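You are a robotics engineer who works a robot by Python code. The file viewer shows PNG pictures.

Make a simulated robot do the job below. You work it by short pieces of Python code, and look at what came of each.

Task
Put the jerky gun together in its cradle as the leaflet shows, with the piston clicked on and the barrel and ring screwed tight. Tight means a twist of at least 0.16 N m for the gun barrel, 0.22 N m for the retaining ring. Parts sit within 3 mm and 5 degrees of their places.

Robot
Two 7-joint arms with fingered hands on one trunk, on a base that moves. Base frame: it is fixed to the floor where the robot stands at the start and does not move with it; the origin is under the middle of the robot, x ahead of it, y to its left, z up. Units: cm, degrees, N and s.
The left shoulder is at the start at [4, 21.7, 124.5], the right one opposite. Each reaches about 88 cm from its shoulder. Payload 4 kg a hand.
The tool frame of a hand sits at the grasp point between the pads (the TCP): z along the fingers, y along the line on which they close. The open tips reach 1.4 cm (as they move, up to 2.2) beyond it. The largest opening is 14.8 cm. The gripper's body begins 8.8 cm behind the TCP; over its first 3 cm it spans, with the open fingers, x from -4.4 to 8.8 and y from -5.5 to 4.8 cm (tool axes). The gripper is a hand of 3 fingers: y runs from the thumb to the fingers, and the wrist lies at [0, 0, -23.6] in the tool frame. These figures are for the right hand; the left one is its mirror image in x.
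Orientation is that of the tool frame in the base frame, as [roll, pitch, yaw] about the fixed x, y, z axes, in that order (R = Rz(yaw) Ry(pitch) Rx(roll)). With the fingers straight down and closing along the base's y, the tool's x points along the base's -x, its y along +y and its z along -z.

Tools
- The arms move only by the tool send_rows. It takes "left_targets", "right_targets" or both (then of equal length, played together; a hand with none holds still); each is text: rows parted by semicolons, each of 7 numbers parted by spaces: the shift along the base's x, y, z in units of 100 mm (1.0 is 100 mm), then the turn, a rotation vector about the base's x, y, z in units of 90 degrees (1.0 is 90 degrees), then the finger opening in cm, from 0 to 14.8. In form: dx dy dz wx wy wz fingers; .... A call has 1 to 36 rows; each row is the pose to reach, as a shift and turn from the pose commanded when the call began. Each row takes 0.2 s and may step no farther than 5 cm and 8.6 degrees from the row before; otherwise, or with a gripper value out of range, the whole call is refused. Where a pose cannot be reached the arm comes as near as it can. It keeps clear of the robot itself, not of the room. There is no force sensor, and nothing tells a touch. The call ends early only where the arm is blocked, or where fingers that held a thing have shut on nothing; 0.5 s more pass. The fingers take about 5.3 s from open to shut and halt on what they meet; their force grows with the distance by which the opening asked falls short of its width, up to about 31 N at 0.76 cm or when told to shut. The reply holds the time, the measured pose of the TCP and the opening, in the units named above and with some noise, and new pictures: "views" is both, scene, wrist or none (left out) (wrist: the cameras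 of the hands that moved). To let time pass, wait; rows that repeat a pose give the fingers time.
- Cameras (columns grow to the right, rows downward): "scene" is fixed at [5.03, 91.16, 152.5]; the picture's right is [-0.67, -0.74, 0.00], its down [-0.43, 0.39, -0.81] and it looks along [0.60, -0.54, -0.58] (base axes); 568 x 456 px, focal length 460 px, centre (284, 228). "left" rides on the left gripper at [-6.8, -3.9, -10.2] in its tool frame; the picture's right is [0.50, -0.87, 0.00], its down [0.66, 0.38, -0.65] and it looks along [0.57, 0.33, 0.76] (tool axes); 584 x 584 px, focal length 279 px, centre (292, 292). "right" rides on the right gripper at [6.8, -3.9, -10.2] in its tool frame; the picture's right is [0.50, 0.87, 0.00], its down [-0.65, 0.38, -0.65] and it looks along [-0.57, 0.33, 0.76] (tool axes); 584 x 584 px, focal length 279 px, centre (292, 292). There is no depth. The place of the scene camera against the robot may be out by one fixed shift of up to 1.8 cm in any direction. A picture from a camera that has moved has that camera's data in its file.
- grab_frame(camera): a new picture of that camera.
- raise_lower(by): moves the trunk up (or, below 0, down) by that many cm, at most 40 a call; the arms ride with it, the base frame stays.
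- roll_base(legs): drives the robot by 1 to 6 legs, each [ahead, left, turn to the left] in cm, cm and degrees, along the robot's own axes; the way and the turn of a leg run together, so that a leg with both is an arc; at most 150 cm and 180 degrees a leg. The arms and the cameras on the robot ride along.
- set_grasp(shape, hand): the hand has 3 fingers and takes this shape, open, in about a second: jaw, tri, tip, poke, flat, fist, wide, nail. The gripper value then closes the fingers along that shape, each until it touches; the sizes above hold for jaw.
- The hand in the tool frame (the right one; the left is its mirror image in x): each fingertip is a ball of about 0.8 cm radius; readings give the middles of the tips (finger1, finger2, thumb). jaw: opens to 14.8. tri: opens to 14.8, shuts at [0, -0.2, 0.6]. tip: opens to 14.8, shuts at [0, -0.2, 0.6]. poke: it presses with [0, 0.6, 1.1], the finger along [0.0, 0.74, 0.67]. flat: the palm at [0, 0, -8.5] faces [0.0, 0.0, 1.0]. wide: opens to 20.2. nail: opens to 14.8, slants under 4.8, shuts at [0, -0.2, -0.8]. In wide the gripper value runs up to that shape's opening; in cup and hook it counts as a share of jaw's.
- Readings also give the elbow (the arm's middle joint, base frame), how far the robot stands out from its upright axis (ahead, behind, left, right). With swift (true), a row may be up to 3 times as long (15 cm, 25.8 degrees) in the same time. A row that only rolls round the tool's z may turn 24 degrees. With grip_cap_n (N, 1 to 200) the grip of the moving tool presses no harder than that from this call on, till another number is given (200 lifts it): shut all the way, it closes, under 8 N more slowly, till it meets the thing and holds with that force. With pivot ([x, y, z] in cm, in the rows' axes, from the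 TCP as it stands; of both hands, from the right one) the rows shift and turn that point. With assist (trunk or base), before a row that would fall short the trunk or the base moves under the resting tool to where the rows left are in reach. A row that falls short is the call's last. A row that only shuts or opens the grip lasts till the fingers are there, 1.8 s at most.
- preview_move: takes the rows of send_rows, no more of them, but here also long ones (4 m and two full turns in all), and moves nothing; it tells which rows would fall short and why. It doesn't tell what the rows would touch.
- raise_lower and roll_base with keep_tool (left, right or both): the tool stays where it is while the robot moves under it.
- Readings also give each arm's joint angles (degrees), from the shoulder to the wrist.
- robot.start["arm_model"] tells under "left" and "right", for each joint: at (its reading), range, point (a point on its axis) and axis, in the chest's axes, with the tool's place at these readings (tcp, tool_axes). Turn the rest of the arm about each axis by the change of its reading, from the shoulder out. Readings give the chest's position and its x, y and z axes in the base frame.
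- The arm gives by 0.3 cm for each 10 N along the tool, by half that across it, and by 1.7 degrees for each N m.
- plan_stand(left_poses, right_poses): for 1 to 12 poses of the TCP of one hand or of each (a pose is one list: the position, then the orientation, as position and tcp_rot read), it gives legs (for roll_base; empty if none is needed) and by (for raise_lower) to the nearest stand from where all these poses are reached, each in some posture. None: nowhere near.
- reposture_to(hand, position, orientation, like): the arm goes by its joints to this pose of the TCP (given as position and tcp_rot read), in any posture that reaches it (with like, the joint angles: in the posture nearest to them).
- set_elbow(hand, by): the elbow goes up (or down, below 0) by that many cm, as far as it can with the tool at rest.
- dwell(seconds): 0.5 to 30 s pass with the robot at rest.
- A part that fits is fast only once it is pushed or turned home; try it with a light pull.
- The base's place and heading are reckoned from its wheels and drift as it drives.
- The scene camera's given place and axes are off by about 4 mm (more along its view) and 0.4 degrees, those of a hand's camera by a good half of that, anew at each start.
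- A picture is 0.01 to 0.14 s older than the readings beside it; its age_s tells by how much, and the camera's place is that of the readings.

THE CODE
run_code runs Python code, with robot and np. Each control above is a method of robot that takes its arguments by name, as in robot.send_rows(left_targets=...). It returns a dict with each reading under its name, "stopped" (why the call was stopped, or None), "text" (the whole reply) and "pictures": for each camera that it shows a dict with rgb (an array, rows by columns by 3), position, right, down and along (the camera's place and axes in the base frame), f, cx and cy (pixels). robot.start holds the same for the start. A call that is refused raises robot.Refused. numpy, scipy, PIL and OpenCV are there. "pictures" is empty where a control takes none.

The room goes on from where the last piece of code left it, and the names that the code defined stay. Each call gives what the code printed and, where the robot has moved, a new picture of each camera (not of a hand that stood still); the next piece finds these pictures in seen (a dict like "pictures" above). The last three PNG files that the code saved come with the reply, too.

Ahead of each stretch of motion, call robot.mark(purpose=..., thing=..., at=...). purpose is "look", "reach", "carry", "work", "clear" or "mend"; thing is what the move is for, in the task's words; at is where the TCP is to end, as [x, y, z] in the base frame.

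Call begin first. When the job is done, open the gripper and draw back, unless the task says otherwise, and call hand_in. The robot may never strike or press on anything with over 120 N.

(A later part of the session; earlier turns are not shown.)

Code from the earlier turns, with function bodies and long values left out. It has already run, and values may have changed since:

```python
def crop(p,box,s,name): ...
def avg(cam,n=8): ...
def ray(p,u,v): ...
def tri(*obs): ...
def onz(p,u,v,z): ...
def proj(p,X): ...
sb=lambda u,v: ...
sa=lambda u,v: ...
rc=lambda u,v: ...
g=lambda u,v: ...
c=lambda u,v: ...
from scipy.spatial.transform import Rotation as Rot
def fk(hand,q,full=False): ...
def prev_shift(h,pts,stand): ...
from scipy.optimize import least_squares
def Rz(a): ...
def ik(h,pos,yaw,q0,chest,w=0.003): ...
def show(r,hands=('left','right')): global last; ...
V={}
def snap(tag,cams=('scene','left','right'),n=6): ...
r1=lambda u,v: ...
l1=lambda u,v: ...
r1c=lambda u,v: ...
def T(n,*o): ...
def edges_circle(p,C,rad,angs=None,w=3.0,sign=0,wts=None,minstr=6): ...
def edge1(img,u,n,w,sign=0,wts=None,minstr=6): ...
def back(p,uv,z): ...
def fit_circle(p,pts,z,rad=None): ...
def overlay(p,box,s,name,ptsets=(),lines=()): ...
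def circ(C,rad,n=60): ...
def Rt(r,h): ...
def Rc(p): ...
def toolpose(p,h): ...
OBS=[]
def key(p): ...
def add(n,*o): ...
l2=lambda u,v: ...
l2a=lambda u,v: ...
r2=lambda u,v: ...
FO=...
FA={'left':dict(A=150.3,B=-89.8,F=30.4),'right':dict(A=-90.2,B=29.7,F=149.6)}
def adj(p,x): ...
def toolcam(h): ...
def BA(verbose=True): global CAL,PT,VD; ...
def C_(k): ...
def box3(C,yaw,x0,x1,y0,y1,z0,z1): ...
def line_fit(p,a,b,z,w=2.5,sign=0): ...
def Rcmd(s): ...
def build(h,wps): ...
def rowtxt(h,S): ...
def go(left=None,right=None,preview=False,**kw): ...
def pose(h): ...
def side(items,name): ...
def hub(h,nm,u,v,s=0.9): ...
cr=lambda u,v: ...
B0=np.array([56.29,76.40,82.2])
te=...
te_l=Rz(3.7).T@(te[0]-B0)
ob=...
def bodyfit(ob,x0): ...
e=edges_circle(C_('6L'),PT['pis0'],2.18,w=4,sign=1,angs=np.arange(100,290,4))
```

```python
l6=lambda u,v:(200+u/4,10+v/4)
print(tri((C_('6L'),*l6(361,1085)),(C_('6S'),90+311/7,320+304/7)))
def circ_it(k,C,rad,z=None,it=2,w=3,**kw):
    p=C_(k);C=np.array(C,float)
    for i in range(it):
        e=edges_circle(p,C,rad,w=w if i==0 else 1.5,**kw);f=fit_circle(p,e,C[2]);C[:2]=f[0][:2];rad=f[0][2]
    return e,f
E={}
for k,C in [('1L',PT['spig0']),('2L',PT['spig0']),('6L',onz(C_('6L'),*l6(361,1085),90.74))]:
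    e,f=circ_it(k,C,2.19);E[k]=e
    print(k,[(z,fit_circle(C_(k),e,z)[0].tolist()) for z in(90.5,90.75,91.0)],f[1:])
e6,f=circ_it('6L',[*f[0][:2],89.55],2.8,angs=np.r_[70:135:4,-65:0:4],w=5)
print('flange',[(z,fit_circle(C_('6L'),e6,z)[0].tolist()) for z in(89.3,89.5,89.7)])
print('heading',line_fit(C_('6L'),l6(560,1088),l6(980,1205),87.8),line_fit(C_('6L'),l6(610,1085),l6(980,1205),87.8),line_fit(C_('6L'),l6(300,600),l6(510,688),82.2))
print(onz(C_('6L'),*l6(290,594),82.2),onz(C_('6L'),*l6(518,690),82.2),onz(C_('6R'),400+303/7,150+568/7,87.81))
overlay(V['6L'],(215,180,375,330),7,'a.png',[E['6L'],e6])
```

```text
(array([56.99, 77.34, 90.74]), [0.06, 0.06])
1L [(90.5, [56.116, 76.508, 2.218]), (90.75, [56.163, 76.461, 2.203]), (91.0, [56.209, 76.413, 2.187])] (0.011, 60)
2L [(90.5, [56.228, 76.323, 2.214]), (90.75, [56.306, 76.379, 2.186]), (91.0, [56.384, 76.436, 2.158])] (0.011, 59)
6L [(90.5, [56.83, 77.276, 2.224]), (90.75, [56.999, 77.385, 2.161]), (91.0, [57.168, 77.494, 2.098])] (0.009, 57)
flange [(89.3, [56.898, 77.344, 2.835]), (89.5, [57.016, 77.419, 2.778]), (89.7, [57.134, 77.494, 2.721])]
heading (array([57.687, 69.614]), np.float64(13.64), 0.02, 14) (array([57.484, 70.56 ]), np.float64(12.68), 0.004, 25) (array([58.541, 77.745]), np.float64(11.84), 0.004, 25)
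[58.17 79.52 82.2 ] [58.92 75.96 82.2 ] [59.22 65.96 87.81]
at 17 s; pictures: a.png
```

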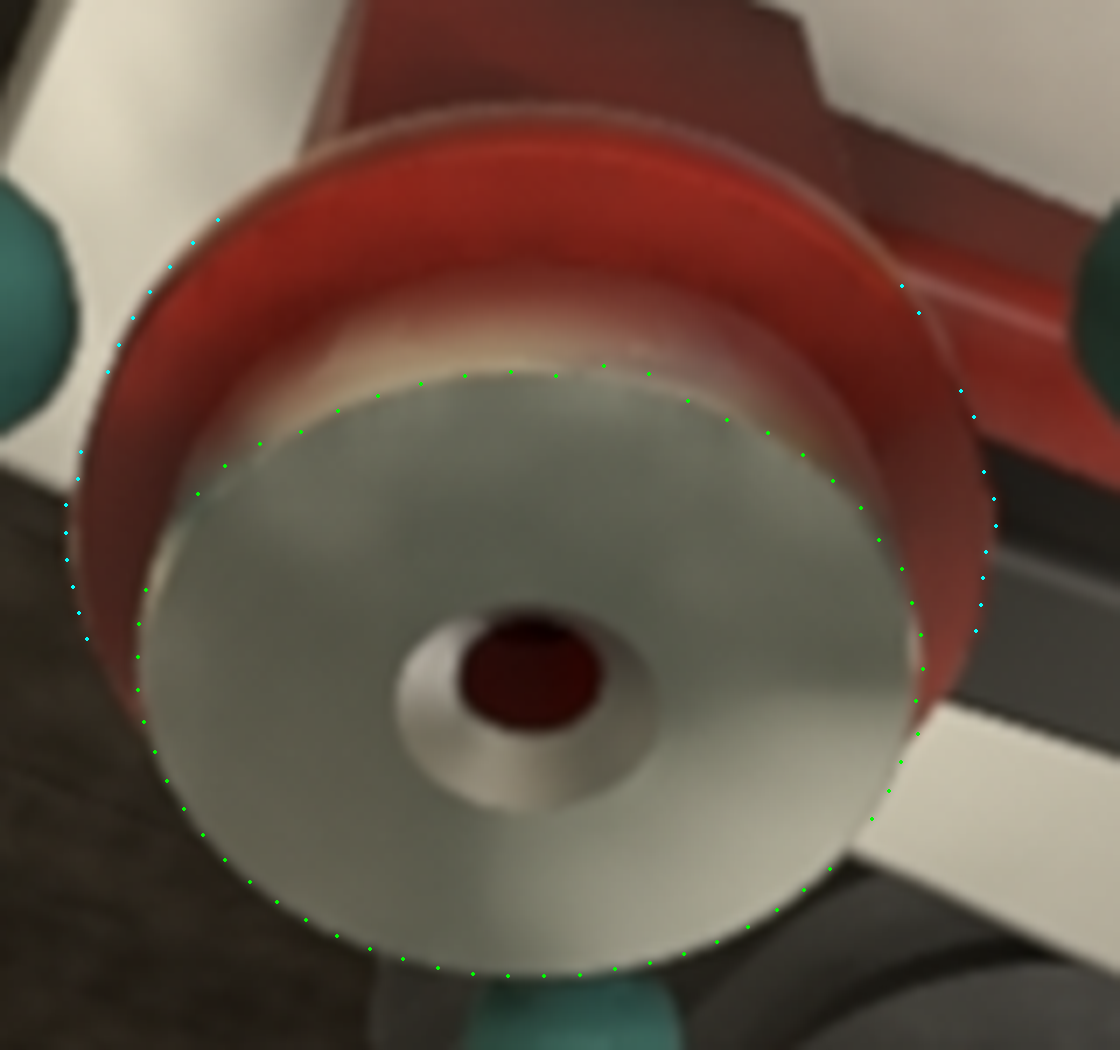

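```python
robot.mark(purpose='mend',thing='gun body',at=[56.92,77.3,90.9])
go(left=[dict(p=[56.85,77.15,89.5],yaw=70,n=2),dict(p=[56.92,77.27,90.92],yaw=72,tilt=[.05,0],n=2),dict(w=5.2,n=6)],grip_cap_n=14)
pose('left');snap('7')
```

```text
t 19.8 stopped None
left [57.0, 77.37, 90.8] [179.9, 0.1, -108.2] w 5.04 q [94.1, 76.7, -114.8, 121.1, -125.5, 85.5, 3.1] tips [[-2.78, 1.64, 0.44], [2.81, 1.64, 0.46], [0.04, -3.32, 0.59]]
left at [56.898 77.335 90.785] tilt [0.28 0.2 ] yaw 71.88 | err [-0.022  0.065 -0.135] [0.23 0.2 ] -0.12
at 20 s; pictures: scene, left
```

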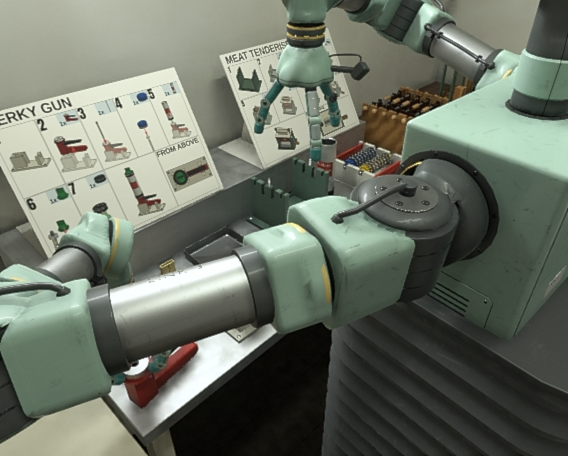

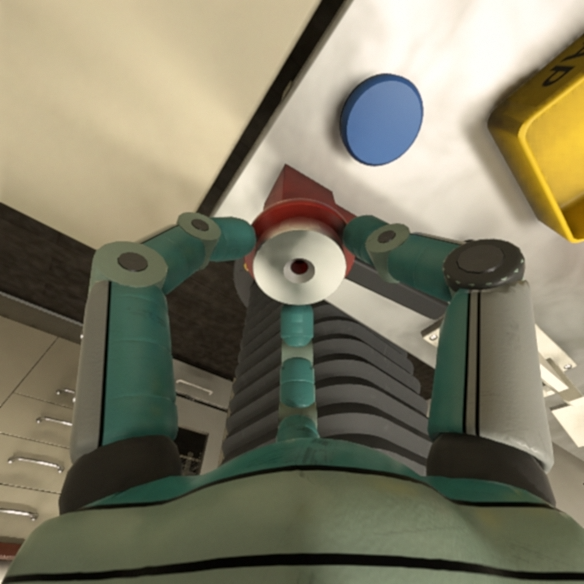

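```python
go(left=[dict(w=3.6,n=4),dict(n=1)])
pose('left');snap('8')
side([('7L',(210,150,390,350),3.5),('8L',(210,150,390,350),3.5)],'a.png')
side([('7S',(90,320,210,420),6),('8S',(90,320,210,420),6)],'b.png')
```

```text
t 21.4 stopped None
left [57.0, 77.38, 90.81] [179.9, 0.0, -108.2] w 4.25 q [94.0, 76.8, -114.7, 121.0, -125.3, 85.4, 2.9] tips [[-2.52, 1.36, 0.68], [2.48, 1.42, 0.58], [0.01, -2.81, 0.52]]
left at [56.772 77.267 90.786] tilt [0.16 0.1 ] yaw 71.85 | err [-0.148 -0.003 -0.134] [0.11 0.1 ] -0.15
at 21 s; pictures: scene, left, a.png, b.png
```

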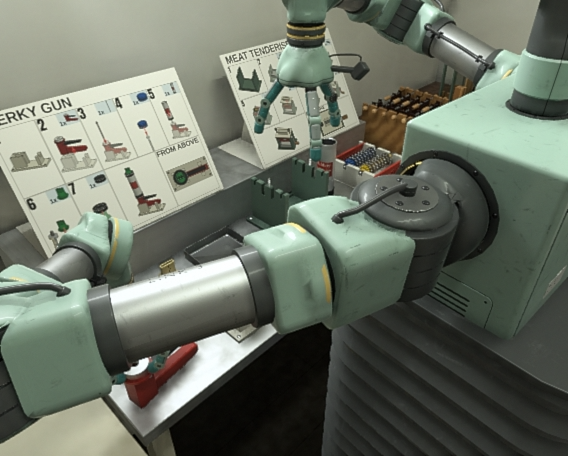

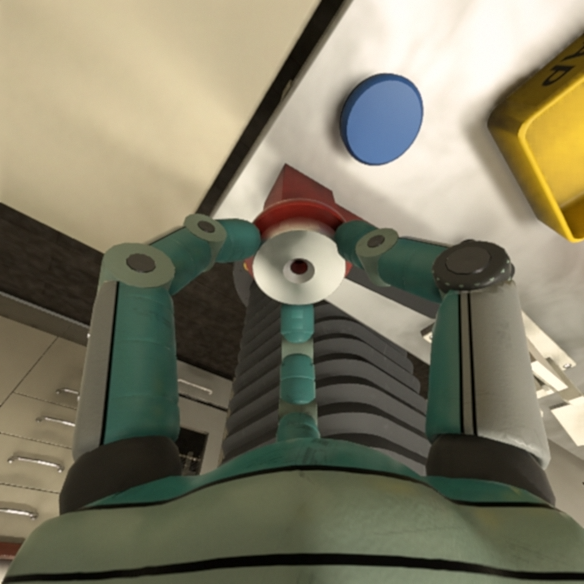

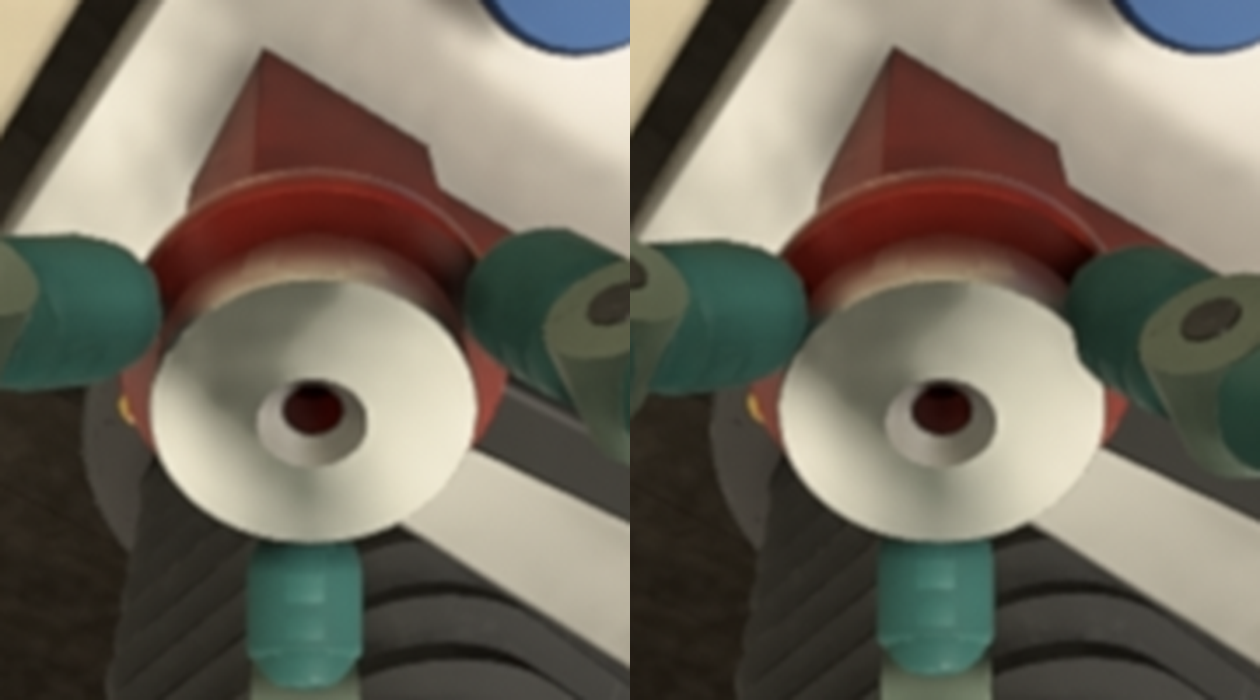

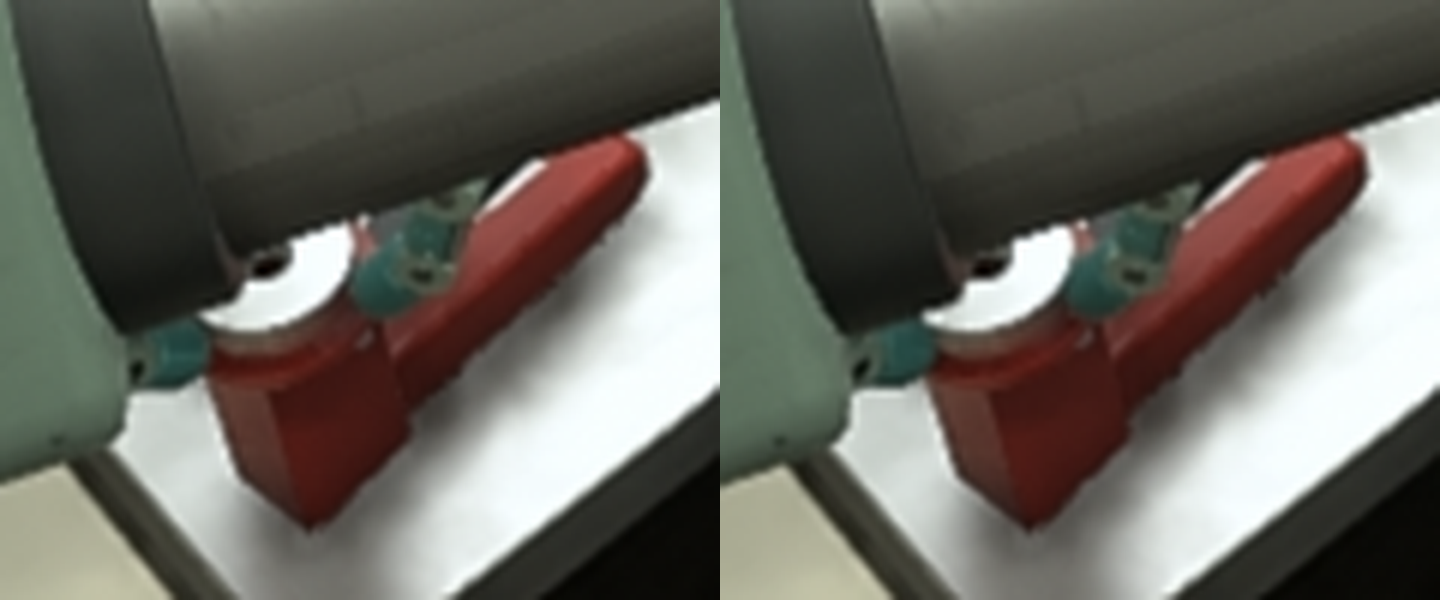

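```python
robot.mark(purpose='carry',thing='gun body',at=[59.14,54.07,93.6])
go(left=[dict(z=91.4,n=2),dict(z=93,n=2)])
pose('left');snap('9')
side([('8L',(190,150,430,350),3),('9L',(190,150,430,350),3)],'a.png')
```

```text
t 22.7 stopped None
left [56.94, 77.24, 92.96] [180.0, 0.1, -108.2] w 4.27 q [96.6, 77.9, -113.3, 122.3, -124.6, 89.3, 0.9] tips [[-2.52, 1.36, 0.68], [2.48, 1.42, 0.58], [0.01, -2.81, 0.52]]
left at [56.922 77.314 92.971] tilt [ 0.06 -0.03] yaw 71.81 | err [ 0.002  0.044 -0.029] [ 0.01 -0.03] -0.19
at 23 s; pictures: scene, left, a.png
```

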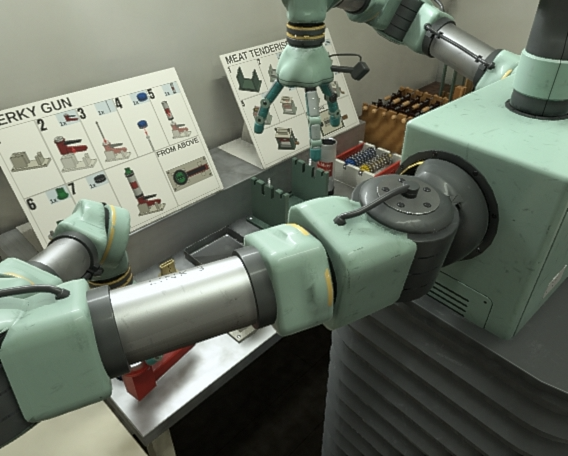

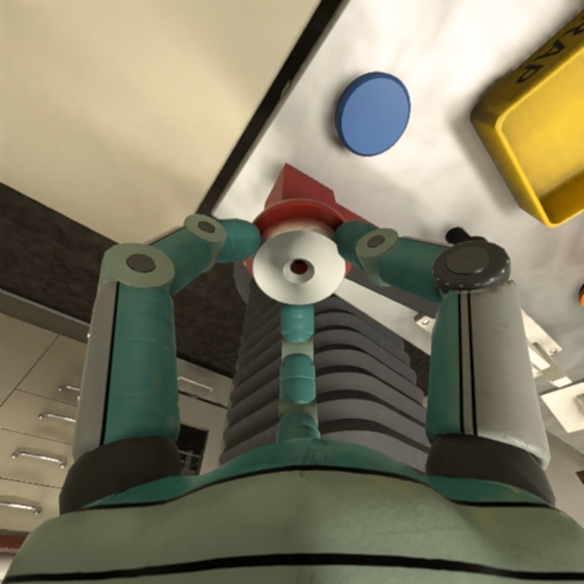

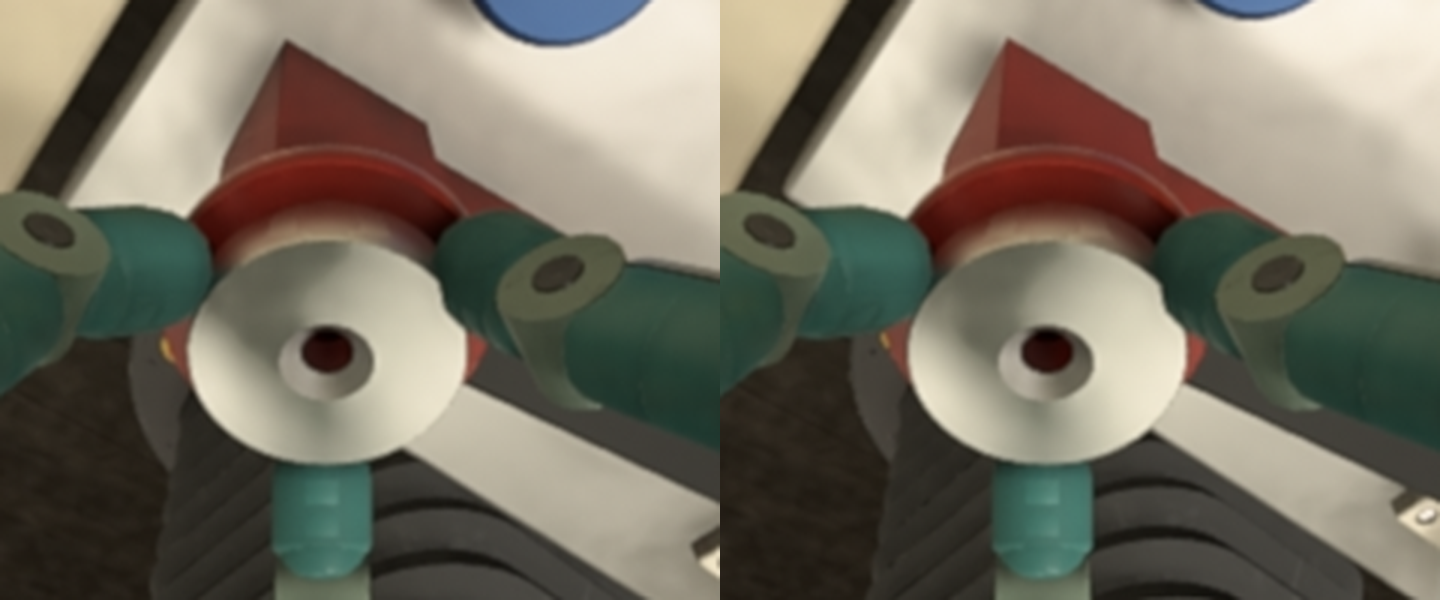

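```python
wp=[dict(p=[57.0,76.3,96],yaw=71,n=2),dict(p=[57.4,72,98.7],yaw=69.5,n=2),dict(p=[58.8,58,99.2],yaw=64.5,n=5),dict(p=[59.1,54.8,98.9],yaw=63.7,n=2),dict(p=[59.14,54.05,98.2],yaw=63.5,n=2)]
go(left=wp,preview=True)
go(left=wp);pose('left');snap('10')
crop(V['10L'],(190,90,450,350),4,'a.png');crop(V['10R'],(290,100,470,290),6,'b.png')
```

```text
13 rows every row is in reach
left fingertips at the last pose, as now bent (base frame): [[59.0, 56.9, 97.6], [56.8, 52.4, 97.6], [61.6, 52.8, 97.7]]
t 25.7 stopped None
left [59.1, 54.04, 98.28] [-180.0, -0.2, -116.3] w 4.27 q [96.3, 42.1, -103.6, 129.0, -121.3, 95.6, 31.7] tips [[-2.52, 1.36, 0.68], [2.48, 1.42, 0.58], [0.01, -2.81, 0.52]]
left at [59.077 54.059 98.132] tilt [-0.02  0.01] yaw 63.85 | err [-0.063  0.009 -0.068] [-0.07  0.01] 0.35
at 26 s; pictures: scene, left, a.png, b.png
```

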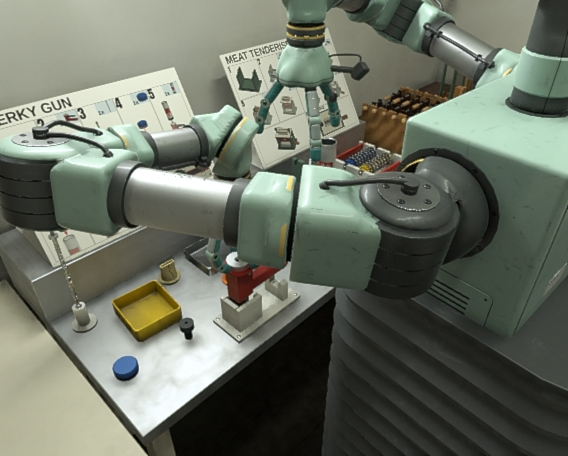

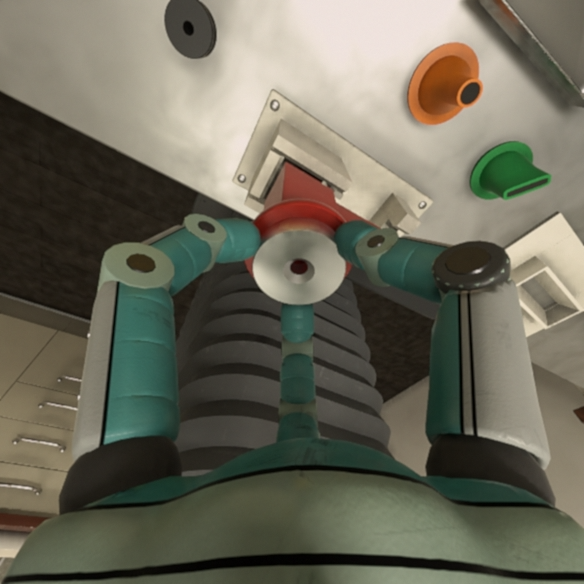

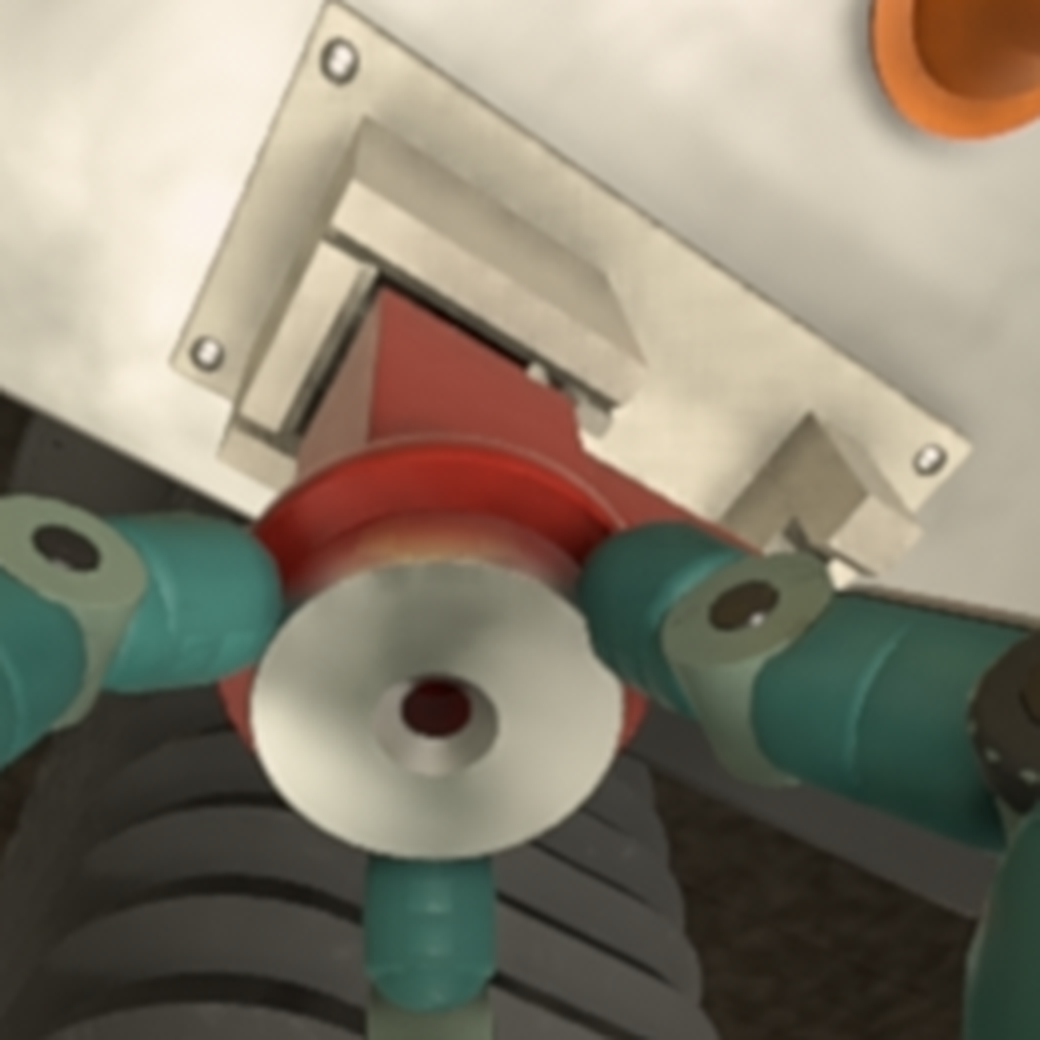

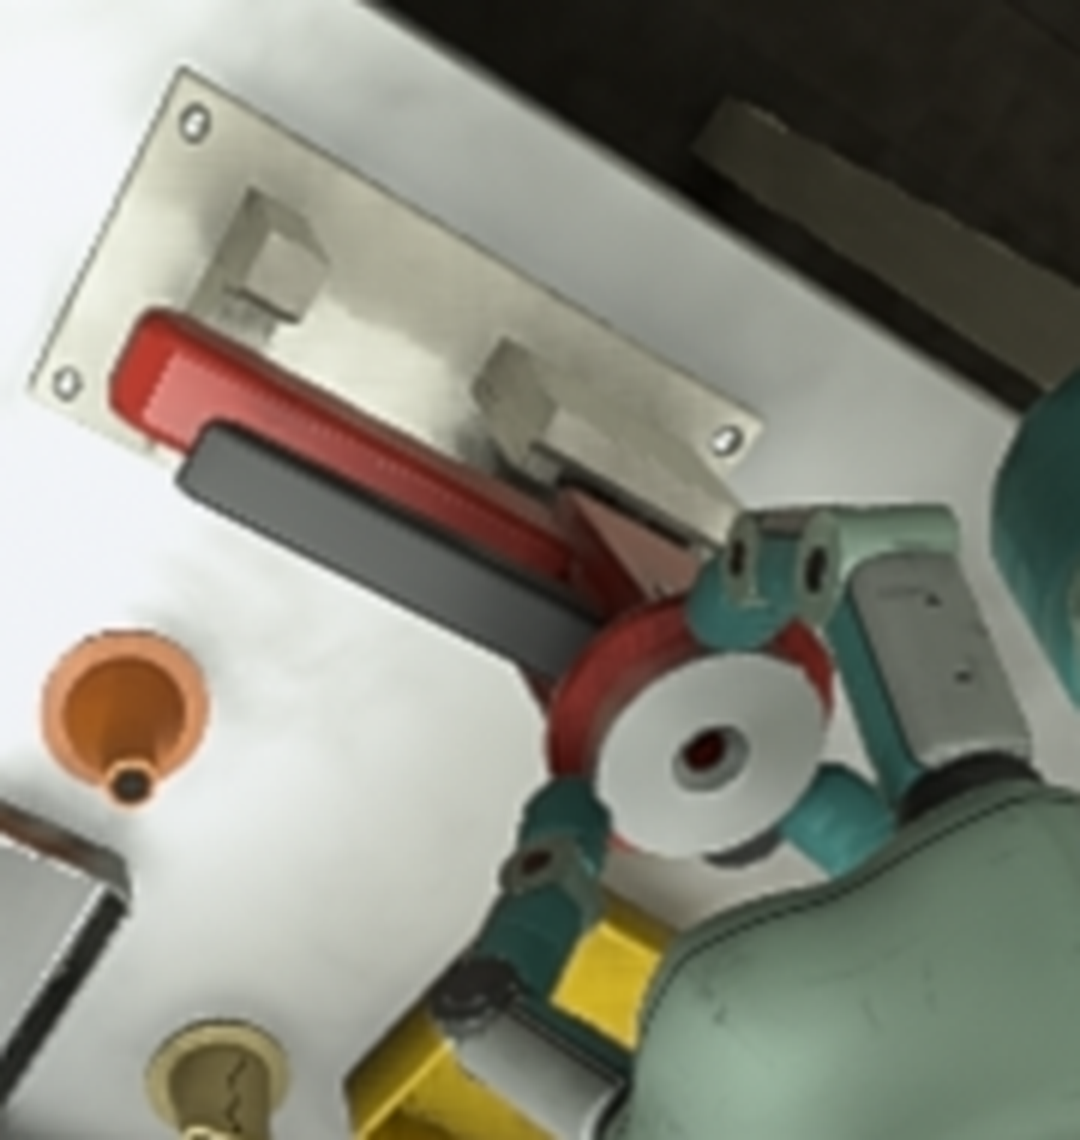

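```python
import inspect
l10=lambda u,v:('10L',190+u/4,90+v/4); r10=lambda u,v:('10R',290+u/6,100+v/6)
add('screwD',l10(339,61));add('screwA',l10(207,354),r10(726,440));add('screwC',l10(929,459),r10(67,383));add('screwB',r10(195,123))
add('wFL',l10(353,180));add('wFR',l10(646,364));add('wNL',l10(219,455))
add('orange',r10(130,785),('10L',470,92.5));add('knob',('10L',188.5,28.3));add('green',('10L',527,186))
add('spig10',l10(437,724),r10(711,757))
add('spig6',('6L',*l6(361,1085)),('6S',90+311/7,320+304/7))
def BA(verbose=True):
    global CAL,PT,VD
    names=sorted({o[0] for o in OBS});views=sorted({o[1] for o in OBS if o[1][-1]!='S'})
    X0=np.array([tri(*[(C_(k),u,v) for n,k,u,v in OBS if n==m])[0] for m in names])
    F0=np.array([8.2,.9,-1.9, 8.2,.9,-3, 7.7,1.2,7.4,-1.5,6.5,-4.5]);Fs=np.array([1,.15,1,1,.2,1,.3,.3,.6,1,1,1])
    nv=len(views)
    def un(x): return dict(L=x[:6],R=x[6:12],S=x[12:18]),x[18:21],x[21:33],x[33:33+6*nv].reshape(-1,6),x[33+6*nv:].reshape(-1,3)
    def f(x):
        cal,b,F,vd,X=un(x);res=[]
        cams={k:adj(V[k],cal[k[-1]]+(vd[views.index(k)] if k in views else 0)) for k in {o[1] for o in OBS}}
        for n,k,u,v in OBS:
            Y=X[names.index(n)]
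            if k in('0L','0R'): Y=Rz(b[2])@(Y-[21,37,0])+[21+b[0],37+b[1],0]
            res+=list((proj(cams[k],Y)-[u,v])/.4)
        for h in FO:
            tc=adj(toolcam(h),cal[h[0].upper()])
            for nm,uv in FO[h].items():
                if nm[0]=='f':
                    i=6+2*int(nm[1]);Y=Rz(FA[h]['F'])@[F[i],0,F[i+1]]
                else:
                    i=0 if nm[0]=='h' else 3;Y=Rz(FA[h][nm[-1]])@[F[i],F[i+1]*(1 if nm[-1]=='A' else -1),F[i+2]]
                res+=list((proj(tc,Y)-uv)/(1.2 if nm[0]=='l' else .7))
        pr=np.r_[[.2]*3,[.25]*3]
        return np.r_[res,cal['L']/pr,cal['R']/pr,cal['S']/[1,1,1.2,.4,.4,.4],b/[.5,.5,.5],(F-F0)/Fs,(vd/[.05,.05,.05,.1,.1,.1]).ravel()]
    s=least_squares(f,np.r_[CAL['L'],CAL['R'],CAL['S'],np.zeros(3),F0,np.zeros(6*nv),X0.ravel()],loss='soft_l1',f_scale=2,max_nfev=15)
    CAL,b,F,vd,X=un(s.x);PT=dict(zip(names,X));VD=dict(zip(views,vd))
    sd=np.sqrt(np.diag(np.linalg.pinv(s.jac.T@s.jac)))
    print('cost',s.cost,len(s.fun),len(s.x),{k:v.round(2) for k,v in CAL.items()},'sd',sd[:12].round(2),'base',b.round(2))
    if verbose:
        for n,x,e in zip(names,X,un(sd)[4]): print(n,x.round(2),e.round(2))
    rr=s.fun[:2*len(OBS)].reshape(-1,2)*.4
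    print('big',[(o[0],o[1],q.round(1)) for o,q in zip(OBS,rr) if np.abs(q).max()>.8])
def C_(k): return adj(V[k],CAL[k[-1]]+VD.get(k,0))
BA()
W=np.mean([PT[k] for k in['wFL','wFR','wNL','wNR']],0);print('W',W)
zb=PT['spig10'][2]-8.45
for q in [l10(383,287),l10(572,397),r10(558,487)]:
    print(Rz(3.7).T@(onz(C_(q[0]),q[1],q[2],zb)-W))
print('spig',Rz(3.7).T@(PT['spig10']-W),'trig',Rz(3.7).T@(onz(C_('10R'),*r10(194,452)[1:],zb+5.6)-W))
print(line_fit(C_('10R'),r10(200,500)[1:],r10(500,655)[1:],zb+5.6),line_fit(C_('10R'),r10(200,78)[1:],r10(740,400)[1:],82.6))
```

```text
cost 50.16286850620821 285 156 {'L': array([-0.22,  0.24, -0.4 ,  0.09, -0.26,  0.11]), 'R': array([ 0.15,  0.01, -0.06, -0.03, -0.18, -0.49]), 'S': array([-1.28,  0.36,  1.09, -0.09,  0.64,  0.18])} sd [0.03 0.11 0.12 0.13 0.12 0.09 0.03 0.11 0.12 0.12 0.11 0.09] base [-0.02 -0.07  0.04]
barrel [82.46  5.44 97.76] [0.22 0.16 0.23]
green [69.09 38.59 86.34] [0.07 0.08 0.18]
gscrew [75.2  11.66 82.87] [0.15 0.14 0.26]
knob [62.95 64.39 85.89] [0.06 0.05 0.17]
lid1 [56.92 13.19 82.12] [0.15 0.13 0.25]
lid2 [68.71 12.28 82.22] [0.17 0.13 0.25]
orange [70.11 48.16 87.01] [0.06 0.06 0.17]
pis0 [63.6  77.04 83.31] [0.07 0.06 0.22]
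ring [66.27  5.23 83.65] [0.18 0.14 0.27]
rodcol [ 79.73  77.87 103.91] [0.12 0.1  0.19]
rodst [79.81 77.82 86.96] [0.14 0.11 0.22]
screwA [55.71 57.6  82.83] [0.06 0.06 0.17]
screwB [56.75 41.59 82.73] [0.06 0.07 0.2 ]
screwC [63.15 41.97 82.72] [0.07 0.07 0.18]
screwD [62.09 58.06 82.91] [0.06 0.06 0.18]
spig0 [56.27 76.46 90.73] [0.06 0.05 0.18]
spig10 [59.11 54.01 98.05] [0.05 0.05 0.16]
spig6 [56.94 77.34 90.78] [0.08 0.06 0.18]
wFL [61.63 57.18 88.68] [0.05 0.05 0.17]
wFR [62.01 51.24 88.47] [0.05 0.05 0.17]
wNL [56.29 56.86 88.62] [0.05 0.05 0.16]
wNLb [56.28 56.75 82.92] [0.06 0.06 0.18]
wNR [56.67 50.88 88.55] [0.06 0.07 0.19]
big [('gscrew', '0R', array([ 0.5, -1.1]))]
W [59.15035014 54.04043333 88.57853805]
[1.75399905 1.87027543 1.02146195]
[ 1.81718549 -1.80145542  1.02146195]
[-1.45448119 -2.34145278  1.02146195]
spig [-0.03873202 -0.02989947  9.47617702] trig [  0.16465966 -11.39481033   6.62146195]
(array([60.563, 46.8  ]), np.float64(4.34), 0.008, 25) (array([55.528, 48.949]), np.float64(3.15), 0.064, 25)
at 26 s; pictures: none, as the robot has not moved
```

```python
go(left=[dict(p=[59.12,54.06,97.4],yaw=62.9,n=2),dict(z=96.4,n=3),dict(z=93.9,n=5)]);pose('left');snap('11')
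crop(V['11L'],(190,60,450,350),3.5,'a.png');crop(V['11R'],(290,100,470,290),5,'b.png');side([('0S',(205,245,310,350),7),('11S',(205,245,310,350),7)],'c.png')
```

```text
t 28.6 stopped stopped in row 10 (left hand): the arm was blocked; the commanded pose is now the measured one
left [59.35, 54.04, 97.49] [-179.2, -0.2, -116.9] w 4.33 q [95.4, 42.3, -104.3, 128.8, -122.6, 94.1, 31.6] tips [[-2.52, 1.56, 0.53], [2.36, 1.75, 0.43], [-0.01, -2.41, 0.46]]
clock: 28.6
left_position: [59.35, 54.04, 97.49]
left_tcp_rot: [-179.2, -0.2, -116.9]
left_width: 4.33
left_shape: jaw
left_fingertips: [[-2.52, 1.56, 0.53], [2.36, 1.75, 0.43], [-0.01, -2.41, 0.46]]
left_joint angles: [95.4, 42.3, -104.3, 128.8, -122.6, 94.1, 31.6]
left_elbow: [54.2, 81.61, 126.77]
right_position: [59.29, 38.13, 118.04]
right_tcp_rot: [-179.9, -0.2, 179.8]
right_width: 14.79
right_shape: jaw
right_fingertips: [[7.1, 4.03, 0.58], [-7.06, 4.15, 0.62], [-0.02, -8.16, 0.63]]
right_joint angles: [102.9, 10.7, -72.6, 105.6, -120.9, 132.9, 140.4]
right_elbow: [60.21, 11.27, 133.52]
left joints allow a turn about the tool's z of: [210.0, -180.0]
trunk travel left (down, up): [-41.7, 8.9]
robot x, y, heading: [21.24, 37.21, -0.4]
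stands out: [47.5, 27.6, 51.2, 31.7]
chest position: [21.37, 37.27, 124.57]
chest axes: [[1.0, -0.0027, -0.0035], [0.0027, 1.0, -0.0009], [0.0035, 0.0009, 1.0]]
stopped in row 10 (left hand): the arm was blocked; the commanded pose is now the measured one
Traceback (most recent call last):
  File "code28", line 2, in <module>
    go(left=[dict(p=[59.12,54.06,97.4],yaw=62.9,n=2),dict(z=96.4,n=3),dict(z=93.9,n=5)]);pose('left');snap('11')
    ~~^^^^^^^^^^^^^^^^^^^^^^^^^^^^^^^^^^^^^^^^^^^^^^^^^^^^^^^^^^^^^^^^^^^^^^^^^^^^^^^^^^
  File "code16", line 32, in go
    if r['stopped']: print(r['text']);raise RuntimeError('stopped')
                                      ^^^^^^^^^^^^^^^^^^^^^^^^^^^^^
RuntimeError: stopped
at 29 s; pictures: scene, left
```

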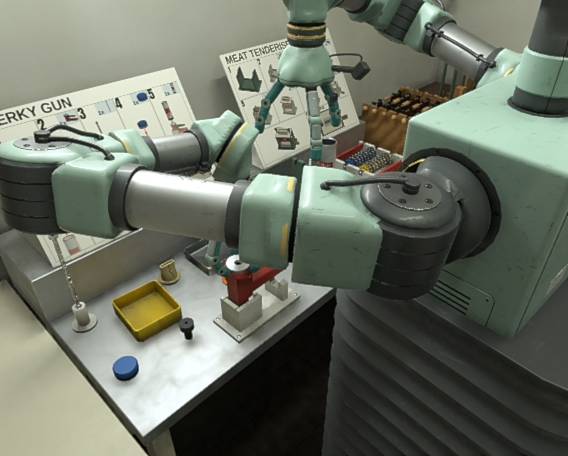

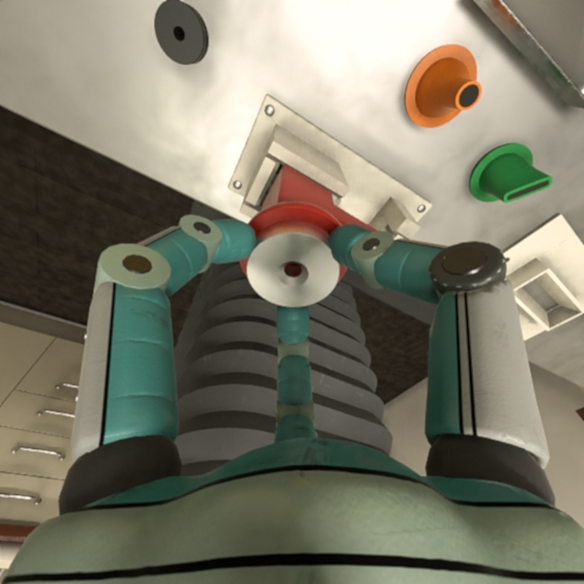

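```python
p,t,y=pose('left');snap('11')
crop(V['11L'],(215,90,435,320),5,'a.png');crop(V['11R'],(300,130,440,260),8,'b.png');side([('10S',(210,250,300,345),8),('11S',(210,250,300,345),8)],'c.png')
```

```text
left at [59.136 54.036 97.381] tilt [-0.47 -0.57] yaw 63.26 | err [ 0.016 -0.024  3.481] [-0.52 -0.57] 0.36
at 29 s; pictures: a.png, b.png, c.png
```

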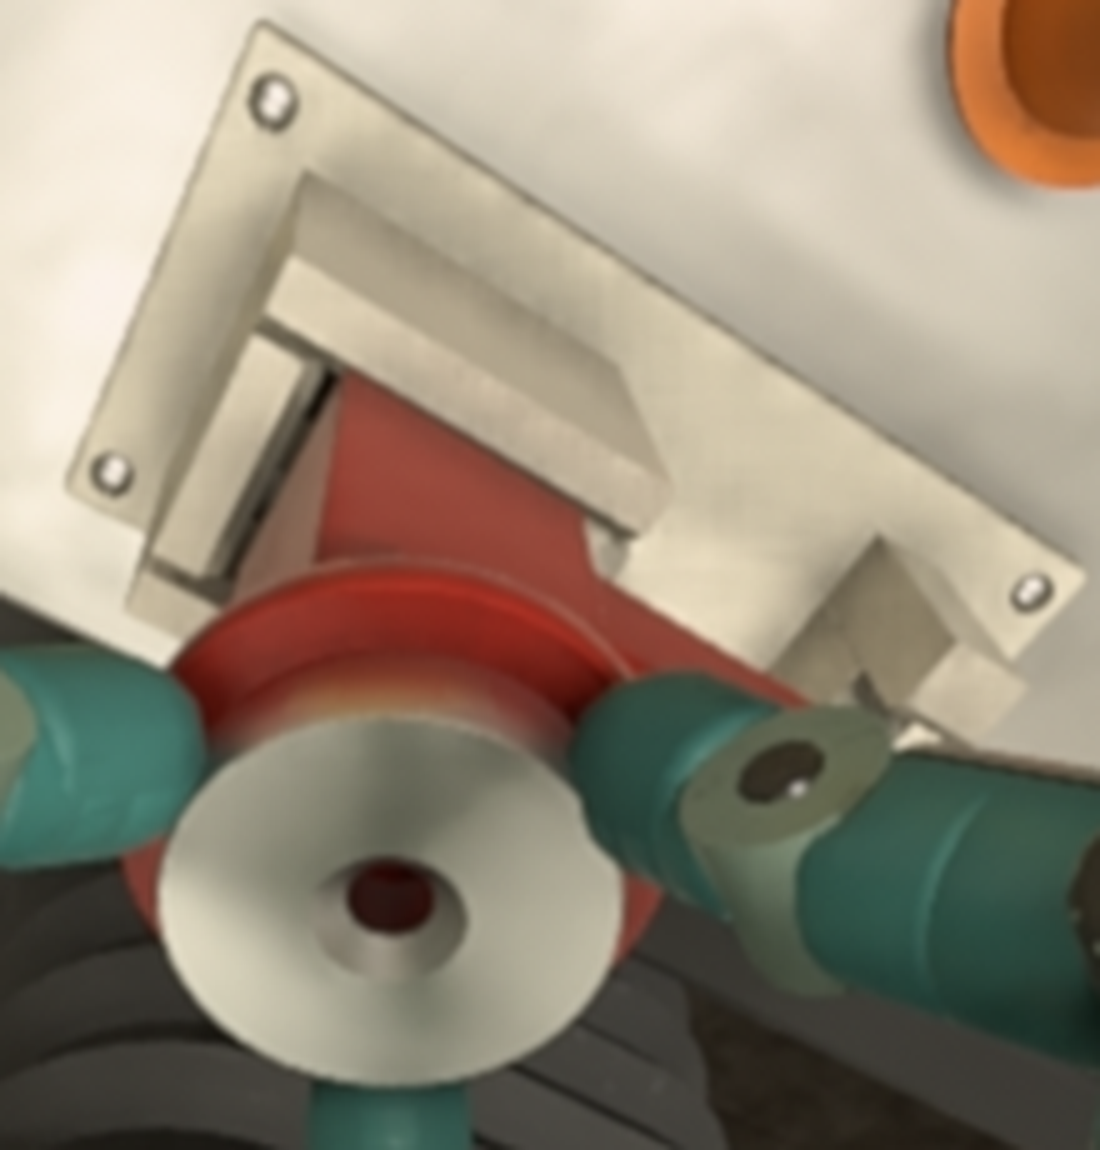

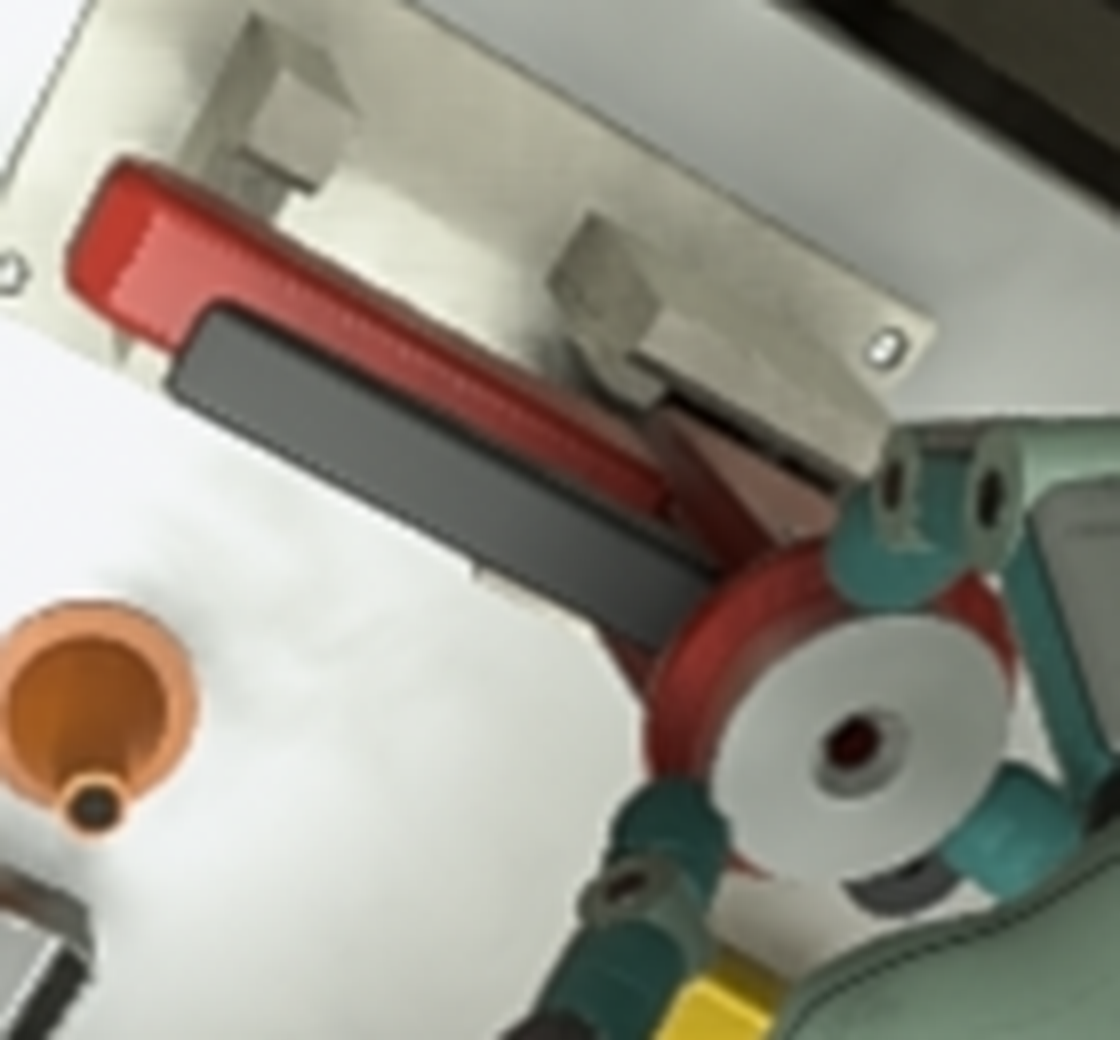

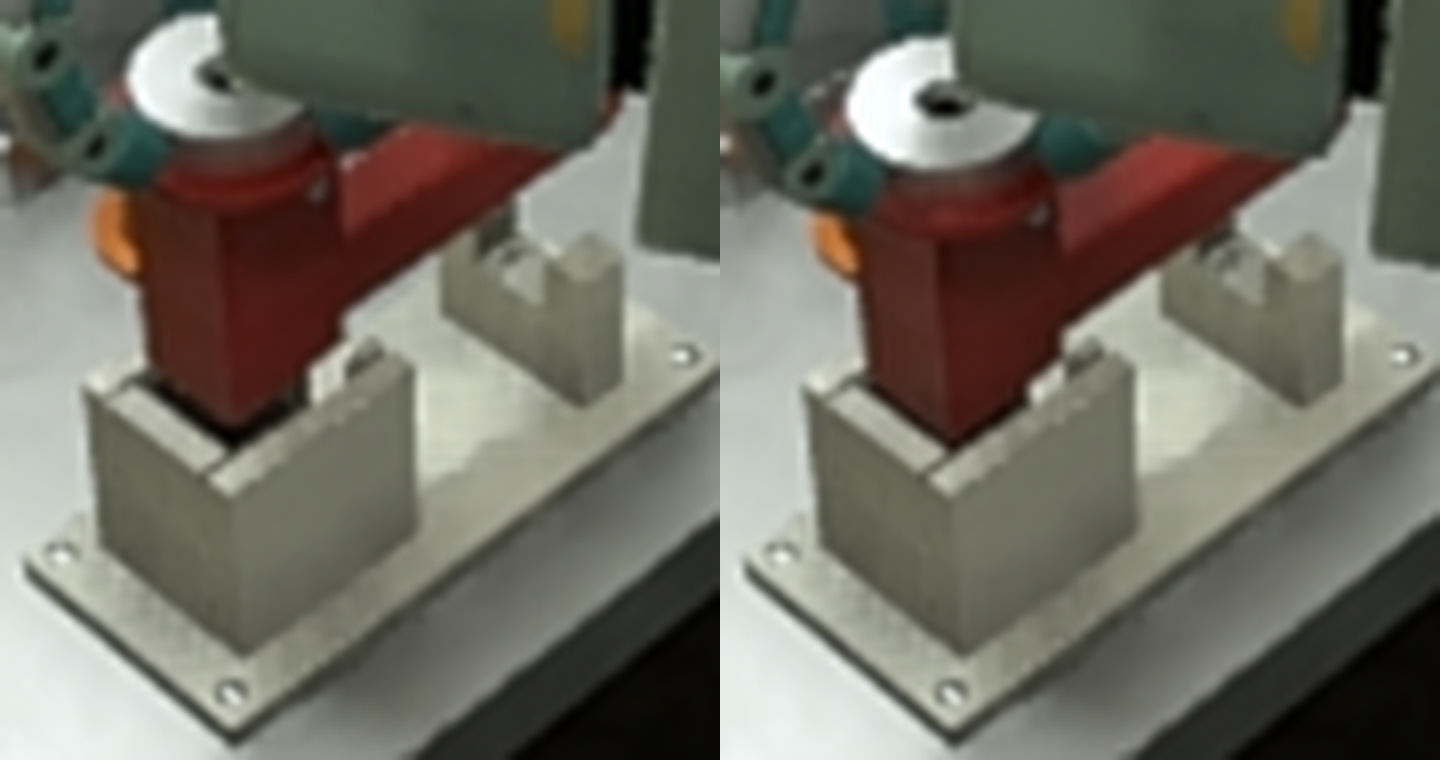

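```python
def gam(k,g_=.7): 
    V[k+'g']=dict(V[k]);V[k+'g']['rgb']=np.clip(V[k]['rgb']/255,0,1)**g_*255;return k+'g'
side([(gam('10L'),(245,140,355,230),7),(gam('11L'),(243,140,353,230),7)],'a.png')
side([(gam('10R'),(362,160,422,230),12),(gam('11R'),(362,160,422,230),12)],'b.png')
side([(gam('10S'),(216,280,266,320),15),(gam('11S'),(216,280,266,320),15)],'c.png')
```

```text
at 29 s; pictures: a.png, b.png, c.png
```

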